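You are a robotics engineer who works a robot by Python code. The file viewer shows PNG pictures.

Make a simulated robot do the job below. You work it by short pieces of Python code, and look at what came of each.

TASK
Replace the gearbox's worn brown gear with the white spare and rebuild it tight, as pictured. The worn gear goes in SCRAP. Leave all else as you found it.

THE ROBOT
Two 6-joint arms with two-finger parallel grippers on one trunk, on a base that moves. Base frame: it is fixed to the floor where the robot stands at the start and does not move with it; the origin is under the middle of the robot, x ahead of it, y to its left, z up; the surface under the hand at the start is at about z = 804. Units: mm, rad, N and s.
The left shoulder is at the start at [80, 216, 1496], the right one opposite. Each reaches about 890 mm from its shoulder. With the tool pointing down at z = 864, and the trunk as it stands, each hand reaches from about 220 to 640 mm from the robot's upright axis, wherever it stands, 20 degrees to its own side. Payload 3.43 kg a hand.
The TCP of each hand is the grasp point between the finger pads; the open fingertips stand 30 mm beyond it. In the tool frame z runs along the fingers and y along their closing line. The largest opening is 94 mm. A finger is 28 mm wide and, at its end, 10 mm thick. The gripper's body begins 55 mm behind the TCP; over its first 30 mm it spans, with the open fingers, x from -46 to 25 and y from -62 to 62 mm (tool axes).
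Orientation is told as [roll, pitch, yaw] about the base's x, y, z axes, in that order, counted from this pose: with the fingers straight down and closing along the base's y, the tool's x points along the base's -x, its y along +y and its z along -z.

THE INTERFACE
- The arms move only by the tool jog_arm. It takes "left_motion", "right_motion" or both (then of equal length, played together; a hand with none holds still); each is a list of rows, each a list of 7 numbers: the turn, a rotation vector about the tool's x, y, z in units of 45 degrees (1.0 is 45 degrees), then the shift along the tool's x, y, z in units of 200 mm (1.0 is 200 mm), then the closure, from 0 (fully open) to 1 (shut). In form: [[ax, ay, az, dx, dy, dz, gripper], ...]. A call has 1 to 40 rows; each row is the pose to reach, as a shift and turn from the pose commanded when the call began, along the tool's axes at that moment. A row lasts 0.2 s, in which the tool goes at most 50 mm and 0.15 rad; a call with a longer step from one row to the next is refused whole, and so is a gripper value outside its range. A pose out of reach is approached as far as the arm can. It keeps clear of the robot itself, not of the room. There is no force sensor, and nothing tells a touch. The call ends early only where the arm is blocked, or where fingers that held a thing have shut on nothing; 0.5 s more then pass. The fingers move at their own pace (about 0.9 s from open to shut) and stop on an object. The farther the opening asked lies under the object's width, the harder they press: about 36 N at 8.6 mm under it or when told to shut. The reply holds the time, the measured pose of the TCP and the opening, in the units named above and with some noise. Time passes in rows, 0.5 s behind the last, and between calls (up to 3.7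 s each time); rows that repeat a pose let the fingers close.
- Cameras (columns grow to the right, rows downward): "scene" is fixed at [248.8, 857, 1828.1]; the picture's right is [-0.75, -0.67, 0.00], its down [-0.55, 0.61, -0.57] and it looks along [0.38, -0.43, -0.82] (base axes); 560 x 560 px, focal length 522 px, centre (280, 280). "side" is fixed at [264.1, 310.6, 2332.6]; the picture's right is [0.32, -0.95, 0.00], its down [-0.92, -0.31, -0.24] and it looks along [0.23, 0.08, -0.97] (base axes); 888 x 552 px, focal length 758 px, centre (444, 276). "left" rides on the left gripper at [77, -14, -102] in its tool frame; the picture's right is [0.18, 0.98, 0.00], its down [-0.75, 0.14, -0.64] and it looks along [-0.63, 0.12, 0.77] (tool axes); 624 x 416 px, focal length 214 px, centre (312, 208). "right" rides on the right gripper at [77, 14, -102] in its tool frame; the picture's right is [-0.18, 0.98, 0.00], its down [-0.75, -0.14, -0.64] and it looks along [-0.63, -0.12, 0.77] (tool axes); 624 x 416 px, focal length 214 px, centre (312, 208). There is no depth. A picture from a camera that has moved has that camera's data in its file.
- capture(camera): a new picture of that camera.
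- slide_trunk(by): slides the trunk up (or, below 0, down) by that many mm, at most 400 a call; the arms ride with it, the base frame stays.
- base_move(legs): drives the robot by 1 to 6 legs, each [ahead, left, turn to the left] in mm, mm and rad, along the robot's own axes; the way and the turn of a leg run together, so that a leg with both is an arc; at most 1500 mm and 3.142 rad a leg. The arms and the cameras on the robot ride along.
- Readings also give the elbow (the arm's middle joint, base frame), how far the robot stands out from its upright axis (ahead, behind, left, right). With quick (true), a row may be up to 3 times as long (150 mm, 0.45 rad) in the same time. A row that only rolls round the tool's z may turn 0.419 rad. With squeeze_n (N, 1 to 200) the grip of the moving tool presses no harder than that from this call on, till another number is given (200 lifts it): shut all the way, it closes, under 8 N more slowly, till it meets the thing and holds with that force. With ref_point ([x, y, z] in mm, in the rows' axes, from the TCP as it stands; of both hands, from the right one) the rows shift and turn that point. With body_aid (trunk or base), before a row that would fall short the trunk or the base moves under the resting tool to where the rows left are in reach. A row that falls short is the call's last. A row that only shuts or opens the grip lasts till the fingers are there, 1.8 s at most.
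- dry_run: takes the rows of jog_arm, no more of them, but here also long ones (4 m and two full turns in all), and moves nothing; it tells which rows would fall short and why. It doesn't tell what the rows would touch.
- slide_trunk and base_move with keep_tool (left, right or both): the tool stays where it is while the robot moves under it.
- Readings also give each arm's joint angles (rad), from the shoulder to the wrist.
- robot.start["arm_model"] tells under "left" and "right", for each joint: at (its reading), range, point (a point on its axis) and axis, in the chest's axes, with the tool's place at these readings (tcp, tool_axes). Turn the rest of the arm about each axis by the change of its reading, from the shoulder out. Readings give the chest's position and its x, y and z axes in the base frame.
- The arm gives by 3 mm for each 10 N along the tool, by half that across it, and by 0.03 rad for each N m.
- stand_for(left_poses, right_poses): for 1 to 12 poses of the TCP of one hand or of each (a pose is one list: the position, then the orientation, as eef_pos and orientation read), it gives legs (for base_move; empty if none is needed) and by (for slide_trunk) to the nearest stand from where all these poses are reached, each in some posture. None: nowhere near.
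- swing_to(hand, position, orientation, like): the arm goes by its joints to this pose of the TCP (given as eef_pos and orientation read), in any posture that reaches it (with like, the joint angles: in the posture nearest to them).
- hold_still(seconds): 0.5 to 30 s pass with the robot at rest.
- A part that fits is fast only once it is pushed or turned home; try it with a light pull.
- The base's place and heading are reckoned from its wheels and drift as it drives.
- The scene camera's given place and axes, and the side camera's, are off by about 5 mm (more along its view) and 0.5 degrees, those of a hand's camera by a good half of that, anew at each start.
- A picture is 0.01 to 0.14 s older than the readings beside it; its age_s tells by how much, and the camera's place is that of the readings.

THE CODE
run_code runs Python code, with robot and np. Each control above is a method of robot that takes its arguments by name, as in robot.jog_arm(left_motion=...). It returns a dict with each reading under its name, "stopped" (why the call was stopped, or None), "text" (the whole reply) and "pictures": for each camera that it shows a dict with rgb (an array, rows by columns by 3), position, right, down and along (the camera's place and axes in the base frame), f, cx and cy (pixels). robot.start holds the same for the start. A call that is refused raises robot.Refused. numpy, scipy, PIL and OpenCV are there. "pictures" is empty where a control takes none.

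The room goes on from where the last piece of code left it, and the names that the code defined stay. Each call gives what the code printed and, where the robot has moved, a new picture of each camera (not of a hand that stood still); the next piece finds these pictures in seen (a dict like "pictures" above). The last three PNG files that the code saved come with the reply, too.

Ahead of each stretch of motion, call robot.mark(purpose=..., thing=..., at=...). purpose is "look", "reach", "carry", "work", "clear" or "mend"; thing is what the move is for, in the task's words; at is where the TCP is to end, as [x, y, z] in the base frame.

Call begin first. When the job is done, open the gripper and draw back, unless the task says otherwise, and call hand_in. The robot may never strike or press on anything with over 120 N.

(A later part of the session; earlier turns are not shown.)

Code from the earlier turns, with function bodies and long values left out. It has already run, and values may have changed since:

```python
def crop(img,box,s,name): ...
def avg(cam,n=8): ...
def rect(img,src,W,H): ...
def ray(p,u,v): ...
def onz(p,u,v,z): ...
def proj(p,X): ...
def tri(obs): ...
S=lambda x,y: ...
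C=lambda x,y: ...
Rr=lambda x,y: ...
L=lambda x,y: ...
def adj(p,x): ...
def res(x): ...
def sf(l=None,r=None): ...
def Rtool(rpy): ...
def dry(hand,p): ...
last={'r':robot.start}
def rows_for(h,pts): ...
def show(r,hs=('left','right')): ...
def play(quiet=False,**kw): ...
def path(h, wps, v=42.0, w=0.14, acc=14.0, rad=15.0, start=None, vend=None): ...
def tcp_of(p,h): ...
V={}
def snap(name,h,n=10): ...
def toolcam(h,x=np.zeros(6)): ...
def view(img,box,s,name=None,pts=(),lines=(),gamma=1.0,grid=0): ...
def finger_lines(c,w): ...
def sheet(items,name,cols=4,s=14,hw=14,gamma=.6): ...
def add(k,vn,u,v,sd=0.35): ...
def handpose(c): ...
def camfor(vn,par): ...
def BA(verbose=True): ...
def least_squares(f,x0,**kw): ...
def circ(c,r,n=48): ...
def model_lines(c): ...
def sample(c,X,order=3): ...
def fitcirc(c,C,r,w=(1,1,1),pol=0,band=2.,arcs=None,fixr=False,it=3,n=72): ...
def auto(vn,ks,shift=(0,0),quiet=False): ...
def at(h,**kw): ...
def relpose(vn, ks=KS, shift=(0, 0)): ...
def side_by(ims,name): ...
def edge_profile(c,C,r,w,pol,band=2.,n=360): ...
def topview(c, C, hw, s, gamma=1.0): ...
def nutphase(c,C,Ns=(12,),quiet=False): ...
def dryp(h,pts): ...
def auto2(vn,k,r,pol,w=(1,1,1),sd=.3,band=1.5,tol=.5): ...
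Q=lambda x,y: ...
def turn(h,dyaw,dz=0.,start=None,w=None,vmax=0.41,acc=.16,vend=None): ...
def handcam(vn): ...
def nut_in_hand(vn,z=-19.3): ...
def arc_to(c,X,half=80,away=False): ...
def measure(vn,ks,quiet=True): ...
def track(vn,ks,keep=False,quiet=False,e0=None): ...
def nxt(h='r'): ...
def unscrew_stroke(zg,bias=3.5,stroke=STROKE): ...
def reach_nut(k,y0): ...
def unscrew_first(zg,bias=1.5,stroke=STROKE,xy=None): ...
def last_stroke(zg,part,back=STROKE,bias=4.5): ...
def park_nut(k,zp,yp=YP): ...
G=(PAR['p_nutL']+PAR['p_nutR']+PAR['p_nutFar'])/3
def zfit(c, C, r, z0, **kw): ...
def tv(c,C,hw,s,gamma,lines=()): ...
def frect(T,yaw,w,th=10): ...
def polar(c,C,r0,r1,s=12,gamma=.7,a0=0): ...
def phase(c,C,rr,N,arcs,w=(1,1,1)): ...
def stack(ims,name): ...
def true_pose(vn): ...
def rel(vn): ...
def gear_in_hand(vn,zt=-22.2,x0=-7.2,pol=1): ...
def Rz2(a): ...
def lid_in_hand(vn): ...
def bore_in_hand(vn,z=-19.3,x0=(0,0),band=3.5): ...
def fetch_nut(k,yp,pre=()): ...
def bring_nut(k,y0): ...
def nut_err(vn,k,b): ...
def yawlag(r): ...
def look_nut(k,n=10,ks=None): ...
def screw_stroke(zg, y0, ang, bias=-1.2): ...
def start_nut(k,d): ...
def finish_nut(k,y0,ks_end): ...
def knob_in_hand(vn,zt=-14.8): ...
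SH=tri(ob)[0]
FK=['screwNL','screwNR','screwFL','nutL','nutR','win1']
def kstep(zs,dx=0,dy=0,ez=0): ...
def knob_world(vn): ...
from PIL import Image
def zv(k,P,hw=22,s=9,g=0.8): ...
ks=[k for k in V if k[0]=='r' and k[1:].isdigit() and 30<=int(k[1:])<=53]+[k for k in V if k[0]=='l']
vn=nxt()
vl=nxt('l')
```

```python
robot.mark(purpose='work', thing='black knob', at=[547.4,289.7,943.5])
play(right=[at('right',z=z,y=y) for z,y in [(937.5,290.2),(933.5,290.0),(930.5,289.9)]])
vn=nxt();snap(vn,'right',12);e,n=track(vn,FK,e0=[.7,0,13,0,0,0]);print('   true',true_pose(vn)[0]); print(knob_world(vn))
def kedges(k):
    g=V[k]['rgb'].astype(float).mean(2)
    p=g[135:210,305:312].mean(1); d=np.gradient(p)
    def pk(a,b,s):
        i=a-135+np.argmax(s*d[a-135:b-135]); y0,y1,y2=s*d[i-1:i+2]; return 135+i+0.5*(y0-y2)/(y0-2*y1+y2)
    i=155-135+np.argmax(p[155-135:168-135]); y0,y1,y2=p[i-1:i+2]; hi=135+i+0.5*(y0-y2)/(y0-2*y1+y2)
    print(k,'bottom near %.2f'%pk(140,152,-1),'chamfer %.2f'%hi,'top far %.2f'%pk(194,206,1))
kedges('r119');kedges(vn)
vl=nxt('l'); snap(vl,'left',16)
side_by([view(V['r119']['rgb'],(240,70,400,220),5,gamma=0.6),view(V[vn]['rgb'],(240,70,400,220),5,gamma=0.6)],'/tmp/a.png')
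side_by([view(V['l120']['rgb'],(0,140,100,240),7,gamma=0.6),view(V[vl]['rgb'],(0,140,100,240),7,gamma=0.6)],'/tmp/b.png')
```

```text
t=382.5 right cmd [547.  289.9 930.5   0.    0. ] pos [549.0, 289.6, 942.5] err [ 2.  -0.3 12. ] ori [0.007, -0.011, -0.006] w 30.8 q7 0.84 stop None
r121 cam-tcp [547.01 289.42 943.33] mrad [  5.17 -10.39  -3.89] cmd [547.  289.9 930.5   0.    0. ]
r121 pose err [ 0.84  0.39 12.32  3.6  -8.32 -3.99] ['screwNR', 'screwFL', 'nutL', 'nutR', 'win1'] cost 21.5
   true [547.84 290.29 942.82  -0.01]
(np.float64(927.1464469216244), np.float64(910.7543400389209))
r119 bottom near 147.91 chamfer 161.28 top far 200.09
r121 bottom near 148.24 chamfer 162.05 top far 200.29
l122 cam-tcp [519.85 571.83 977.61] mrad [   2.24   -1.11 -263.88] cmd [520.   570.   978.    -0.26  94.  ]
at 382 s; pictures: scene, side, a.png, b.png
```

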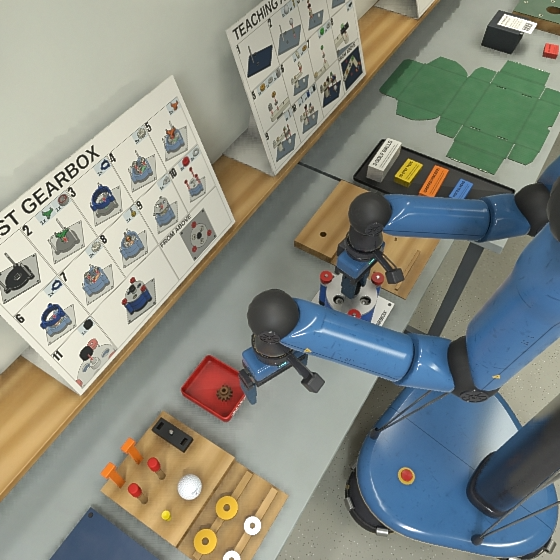

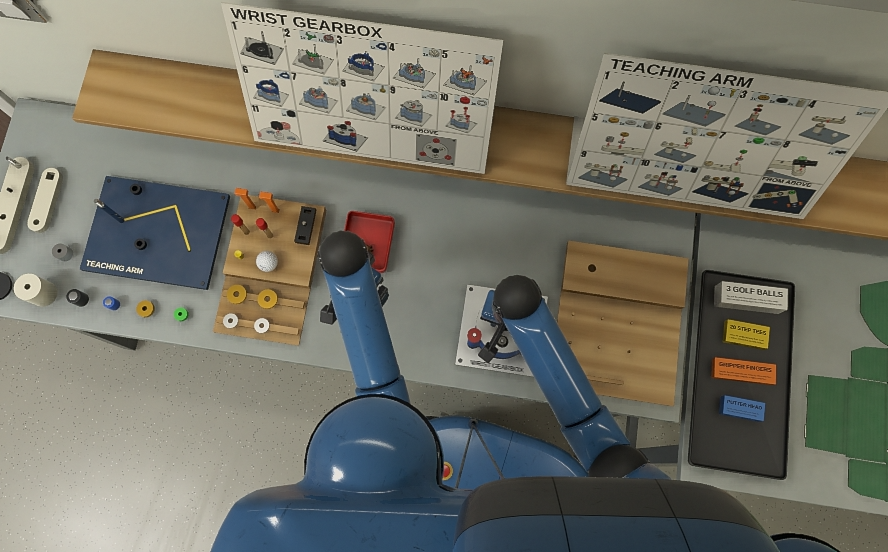

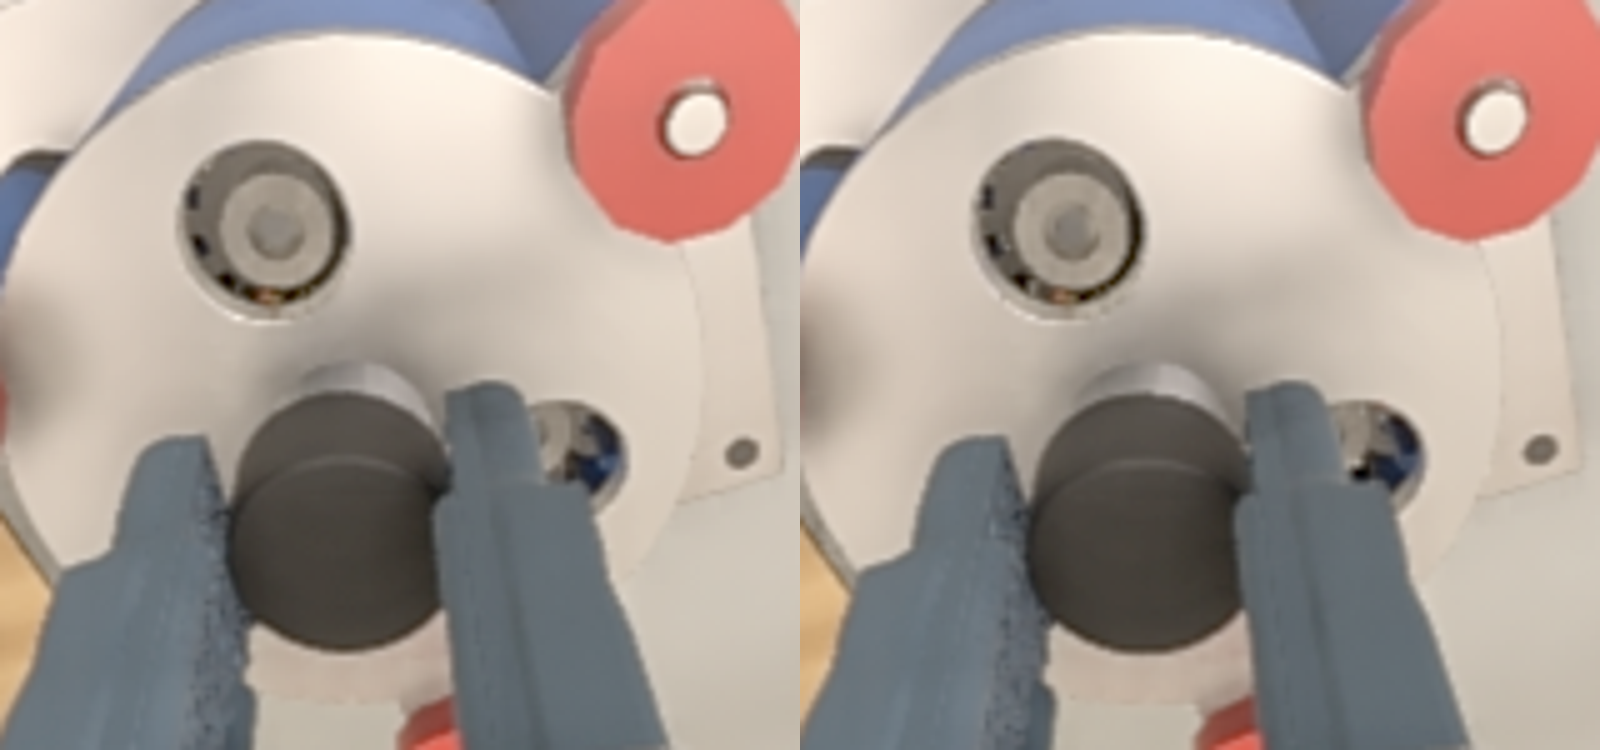

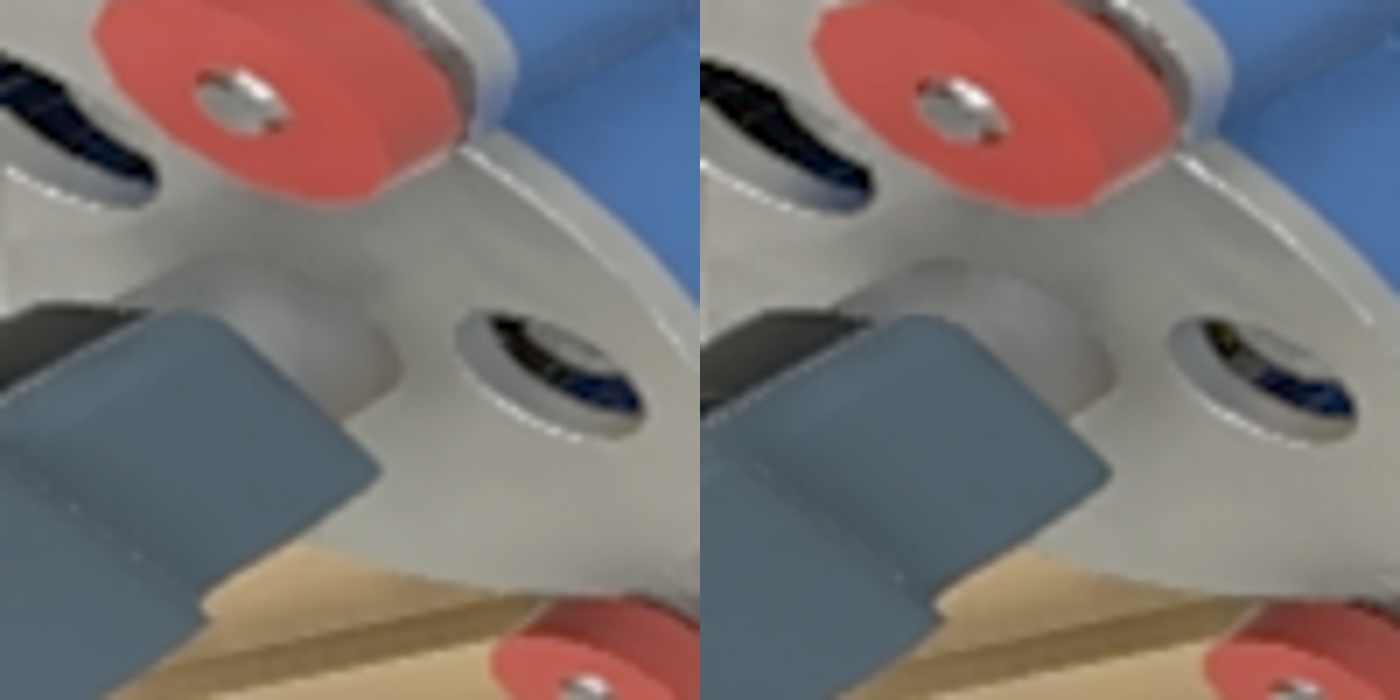

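```python
robot.mark(purpose='work', thing='black knob', at=[547.3,289.7,946.5])
def pstep(zs,x=546.6,y=289.5):
    play(right=[at('right',z=z,x=x,y=y) for z in zs])
    vn=nxt();snap(vn,'right',16);e,n=track(vn,FK,e0=[.7,.4,-1,0,0,0]);print('   true',true_pose(vn)[0],'lag %.2f'%(-e[2])); kedges(vn); return vn,e
vn,e=pstep([936,941,944.5,946.5])
vl=nxt('l'); snap(vl,'left',16)
side_by([view(V['r119']['rgb'],(240,70,400,220),5,gamma=0.6),view(V[vn]['rgb'],(240,70,400,220),5,gamma=0.6)],'/tmp/a.png')
```

```text
t=383.5 right cmd [546.6 289.5 946.5   0.    0. ] pos [548.4, 290.2, 944.1] err [ 1.8  0.7 -2.4] ori [0.005, -0.004, -0.004] w 30.3 q7 0.84 stop None
r123 cam-tcp [547.67 289.65 944.35] mrad [ 3.41 -3.9  -2.58] cmd [546.6 289.5 946.5   0.    0. ]
r123 pose err [ 0.95  0.47 -2.07  2.69 -3.86 -2.07] ['screwNL', 'screwNR', 'screwFL', 'nutL', 'nutR', 'win1'] cost 5.1
   true [547.55 289.97 944.43  -0.01] lag 2.07
r123 bottom near 148.38 chamfer 162.08 top far 200.40
l124 cam-tcp [523.73 571.71 977.94] mrad [  -1.76   -0.87 -262.85] cmd [520.   570.   978.    -0.26  94.  ]
at 384 s; pictures: scene, side, a.png
```

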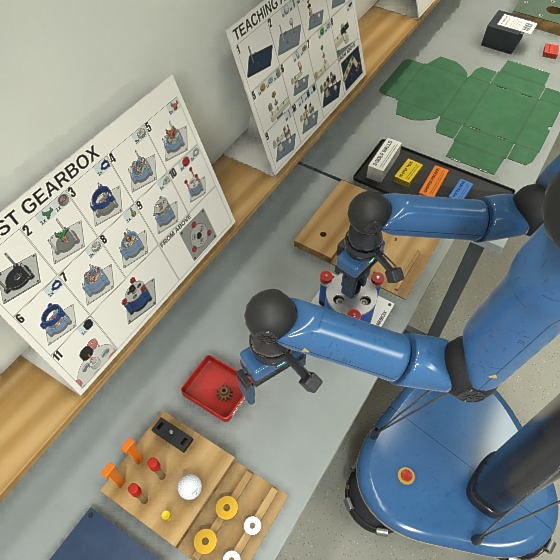

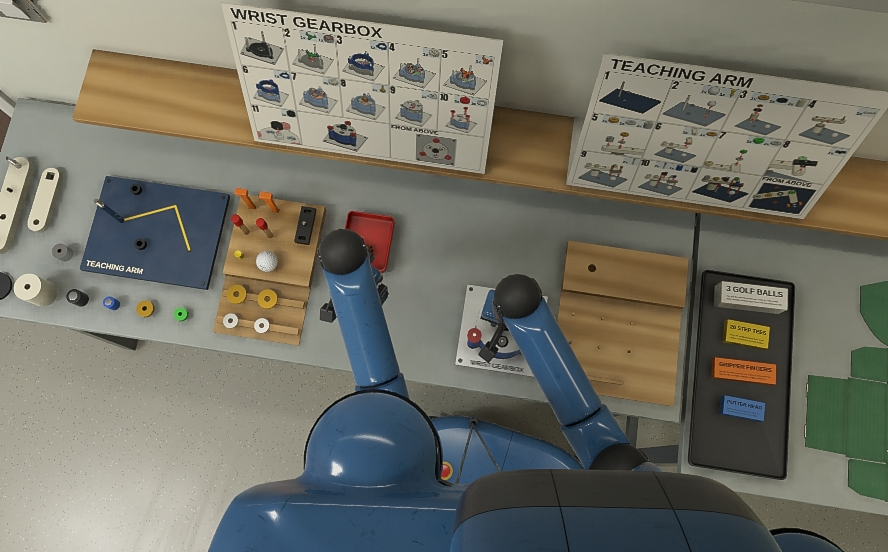

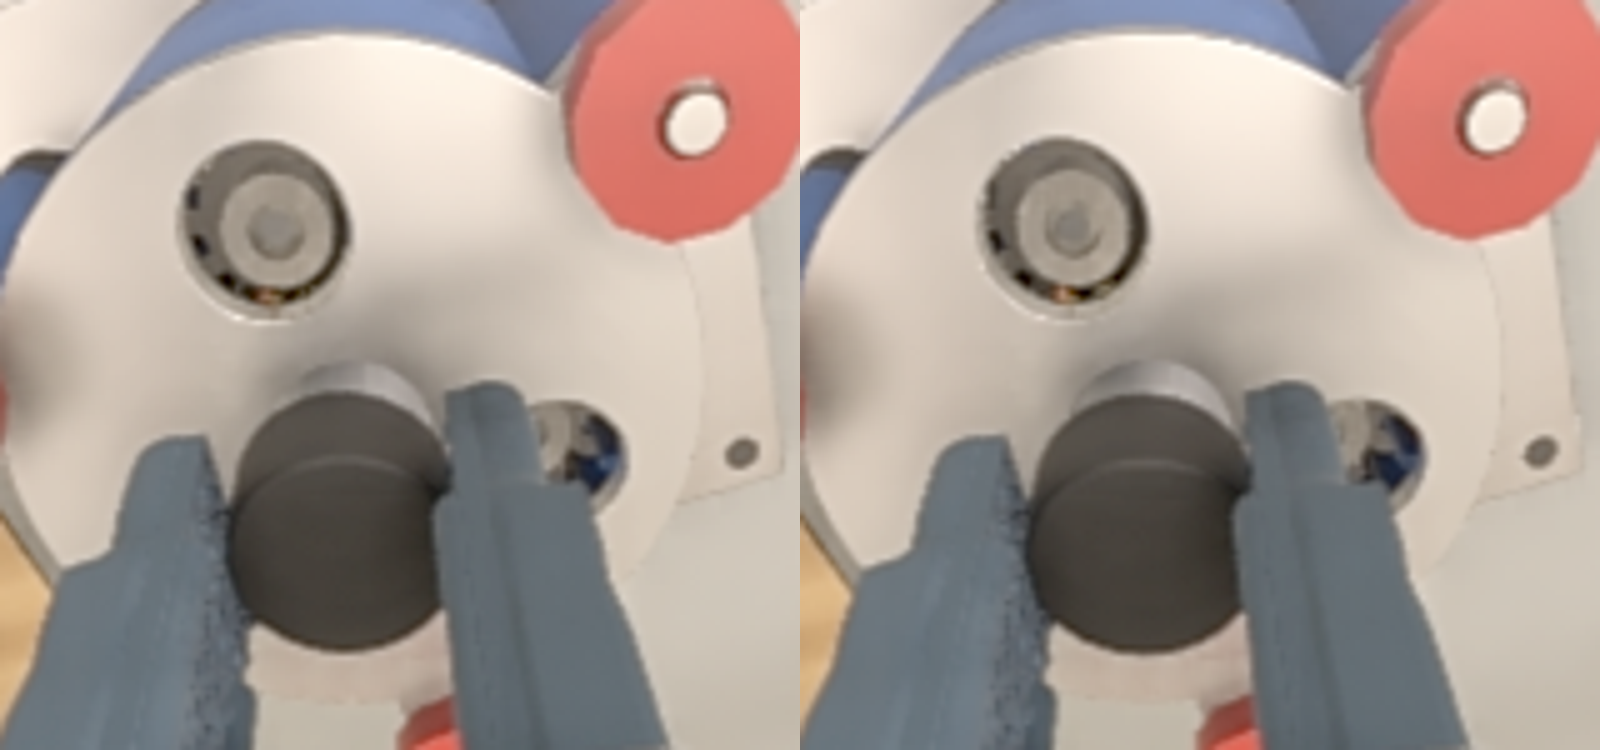

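```python
vn,e=pstep([947.5])
side_by([view(V['r123']['rgb'],(240,70,400,220),5,gamma=0.6),view(V[vn]['rgb'],(240,70,400,220),5,gamma=0.6)],'/tmp/a.png')
vl=nxt('l'); snap(vl,'left',16)
side_by([view(V['l124']['rgb'],(0,140,100,240),7,gamma=0.6),view(V[vl]['rgb'],(0,140,100,240),7,gamma=0.6)],'/tmp/b.png')
```

```text
t=383.9 right cmd [546.6 289.5 947.5   0.    0. ] pos [548.4, 290.2, 944.1] err [ 1.8  0.7 -3.4] ori [0.005, -0.004, -0.004] w 30.3 q7 0.84 stop None
r125 cam-tcp [547.69 289.56 944.36] mrad [ 3.64 -4.1  -2.68] cmd [546.6 289.5 947.5   0.    0. ]
r125 pose err [ 0.97  0.49 -3.15  2.35 -4.14 -2.18] ['screwNR', 'screwFL', 'nutL', 'nutR', 'win1'] cost 5.6
   true [547.57 289.99 944.35  -0.01] lag 3.15
r125 bottom near 148.38 chamfer 162.07 top far 200.41
l126 cam-tcp [523.73 571.69 977.83] mrad [  -1.89   -0.83 -262.96] cmd [520.   570.   978.    -0.26  94.  ]
at 384 s; pictures: scene, side, a.png, b.png
```

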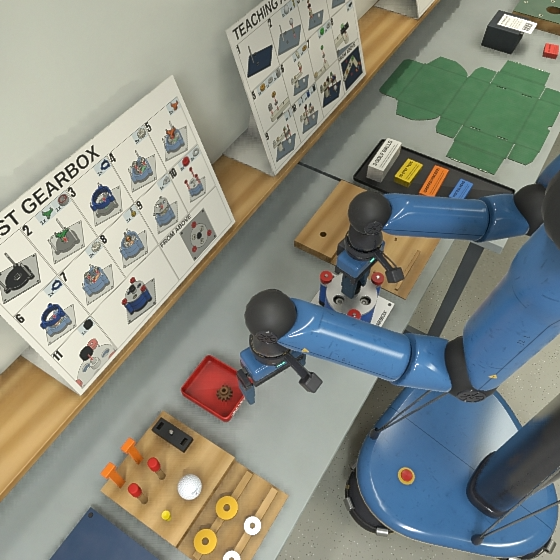

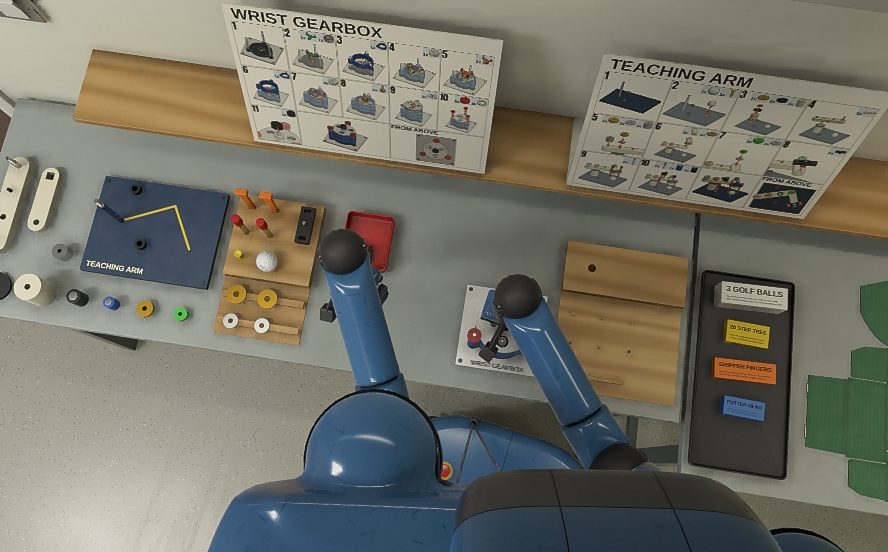

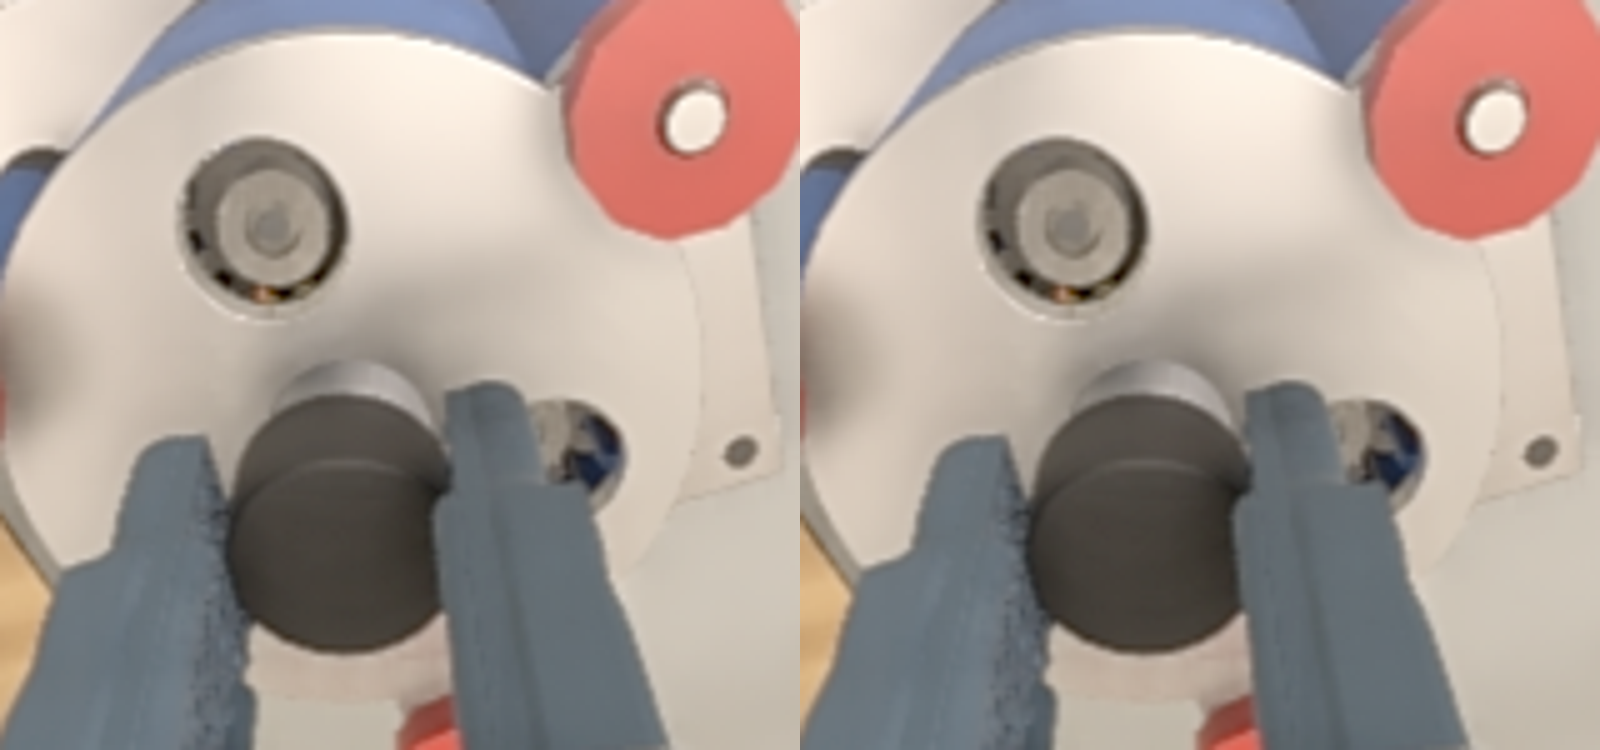

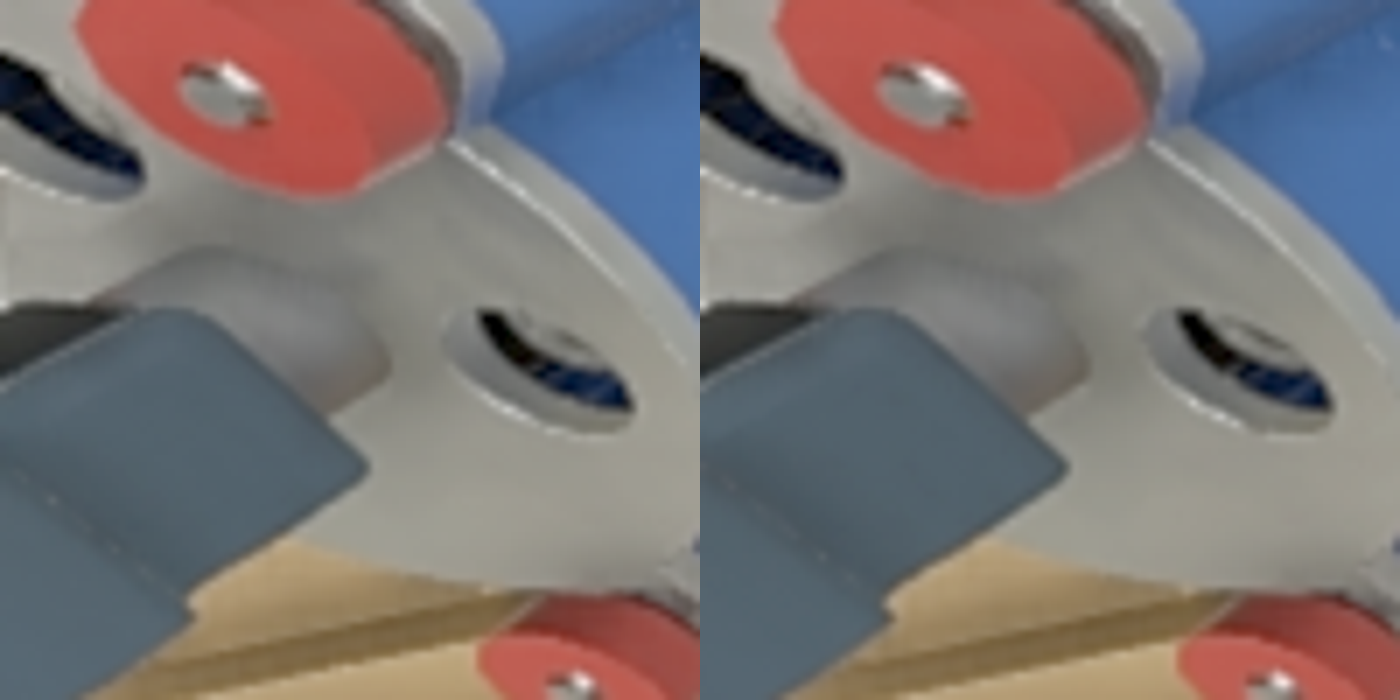

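```python
robot.mark(purpose='clear', thing='black knob', at=[480,80,978])
play(right=[at('right',z=943.8,x=546.9,y=289.9),at('right',z=943.8,x=546.9,y=289.9,w=46)])
print(last['r']['right_gripper_width'])
if last['r']['right_gripper_width']>40:
    pts=path('right',[[None,None,976,None,50],[480,80,978,0,94]],v=42,rad=12)
    print(np.round(pts,1))
    play(right=pts)
```

```text
t=384.8 right cmd [546.9 289.9 943.8   0.   46. ] pos [548.4, 289.5, 942.6] err [ 1.5 -0.4 -1.2] ori [-0.001, 0.001, -0.004] w 45.4 q7 0.84 stop None
45.4
[[546.9 289.9 957.6   0.   47.7]
 [542.8 276.9 976.1   0.   52.7]
 [530.2 237.5 976.5   0.   61. ]
 [517.7 198.1 976.9   0.   69.2]
 [505.1 158.8 977.2   0.   77.5]
 [492.6 119.4 977.6   0.   85.7]
 [484.2  93.1 977.9   0.   91.2]
 [480.   80.  978.    0.   94. ]]
t=386.8 right cmd [480.  80. 978.   0.  94.] pos [482.3, 78.1, 976.4] err [ 2.3 -1.9 -1.6] ori [0.003, -0.003, -0.002] w 91.5 q7 0.482 stop None
at 387 s; pictures: scene, right, side
```

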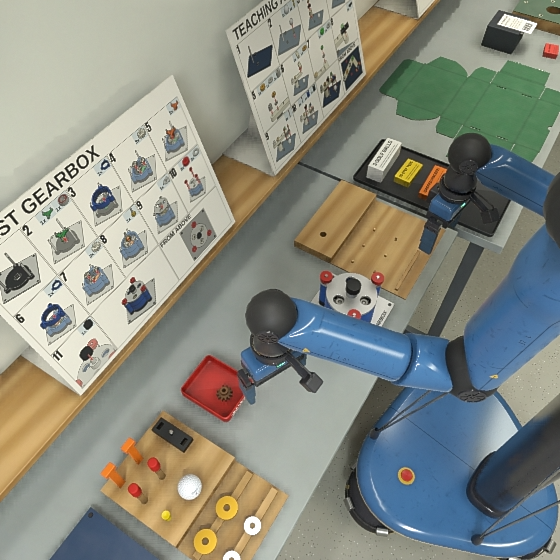

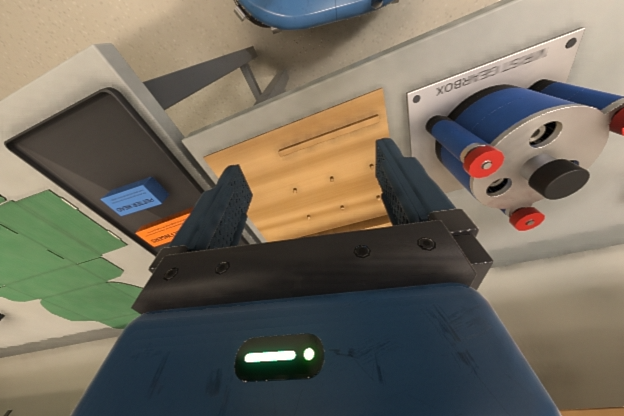

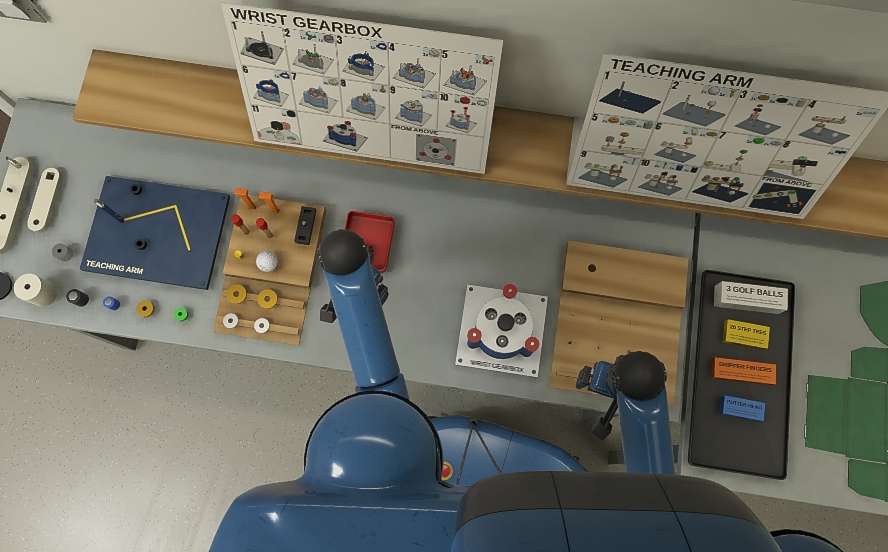

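```python
snap('scene7','scene',16); snap('side7','side',16)
vn=nxt(); snap(vn,'right',12); vl=nxt('l'); snap(vl,'left',12)
side_by([view(V[k]['rgb'],(450,275,560,385),4) for k in ['side0','side7']]+[view(V[k]['rgb'],(312,258,400,346),5) for k in ['scene0','scene7']],'/tmp/a.png')
side_by([view(V[vn]['rgb'],(420,60,624,240),4,gamma=0.8),view(V[vl]['rgb'],(0,80,200,260),4,gamma=0.8)],'/tmp/b.png')
d=np.abs(V['side0']['rgb'].astype(float)-V['side7']['rgb'].astype(float))
side_by([Image.fromarray(V['side0']['rgb']),Image.fromarray(np.clip(d*3,0,255).astype(np.uint8))],'/tmp/c.png')
```

```text
r127 cam-tcp [481.26  77.23 975.5 ] mrad [ 2.72 -1.85 -1.91] cmd [480.  80. 978.   0.  94.]
l128 cam-tcp [521.79 572.08 976.29] mrad [   1.06    0.28 -262.22] cmd [520.   570.   978.    -0.26  94.  ]
at 387 s; pictures: a.png, b.png, c.png
```

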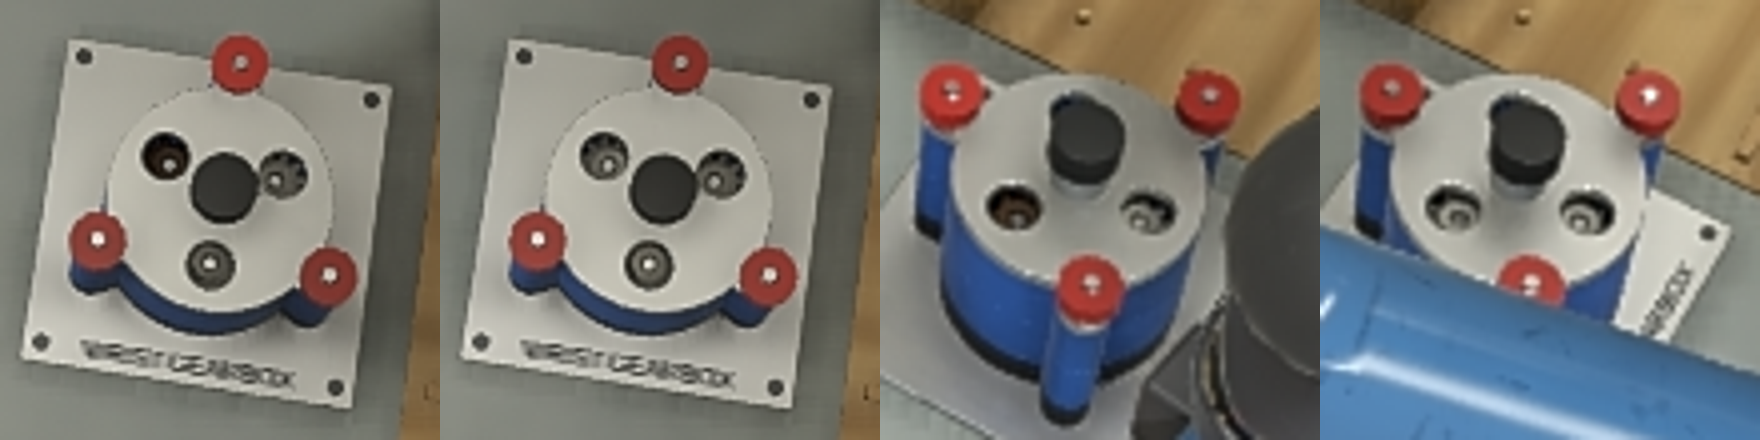

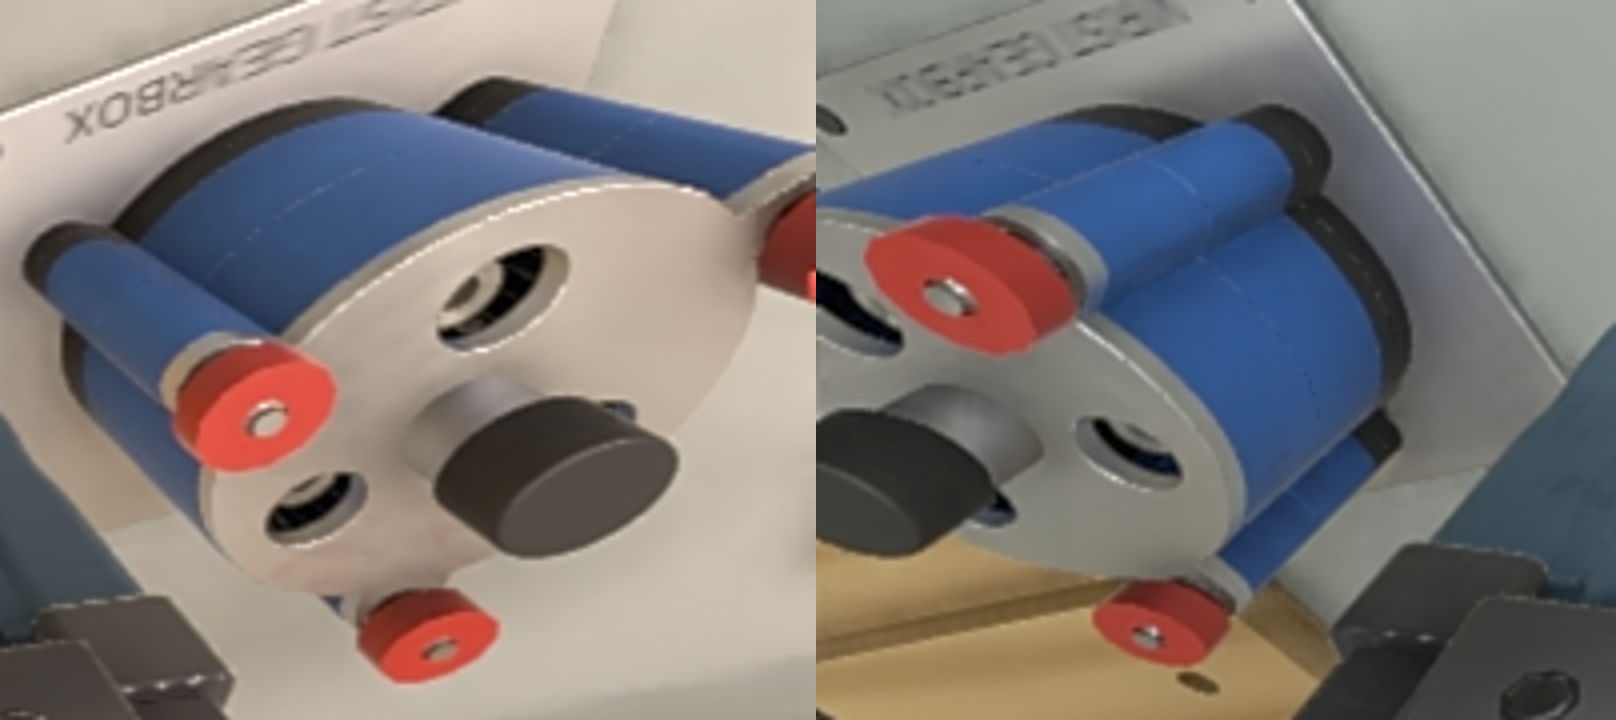

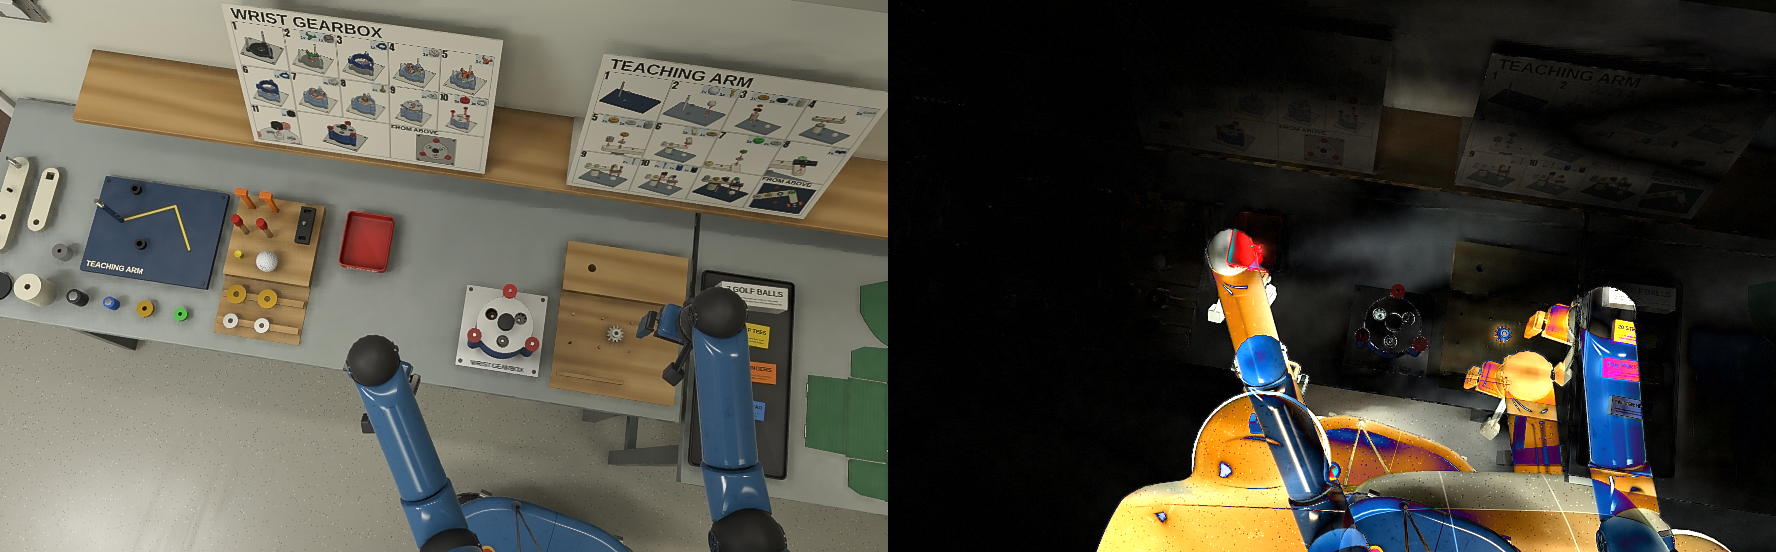

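Request:
hand_in()

```text
Handed in.
```

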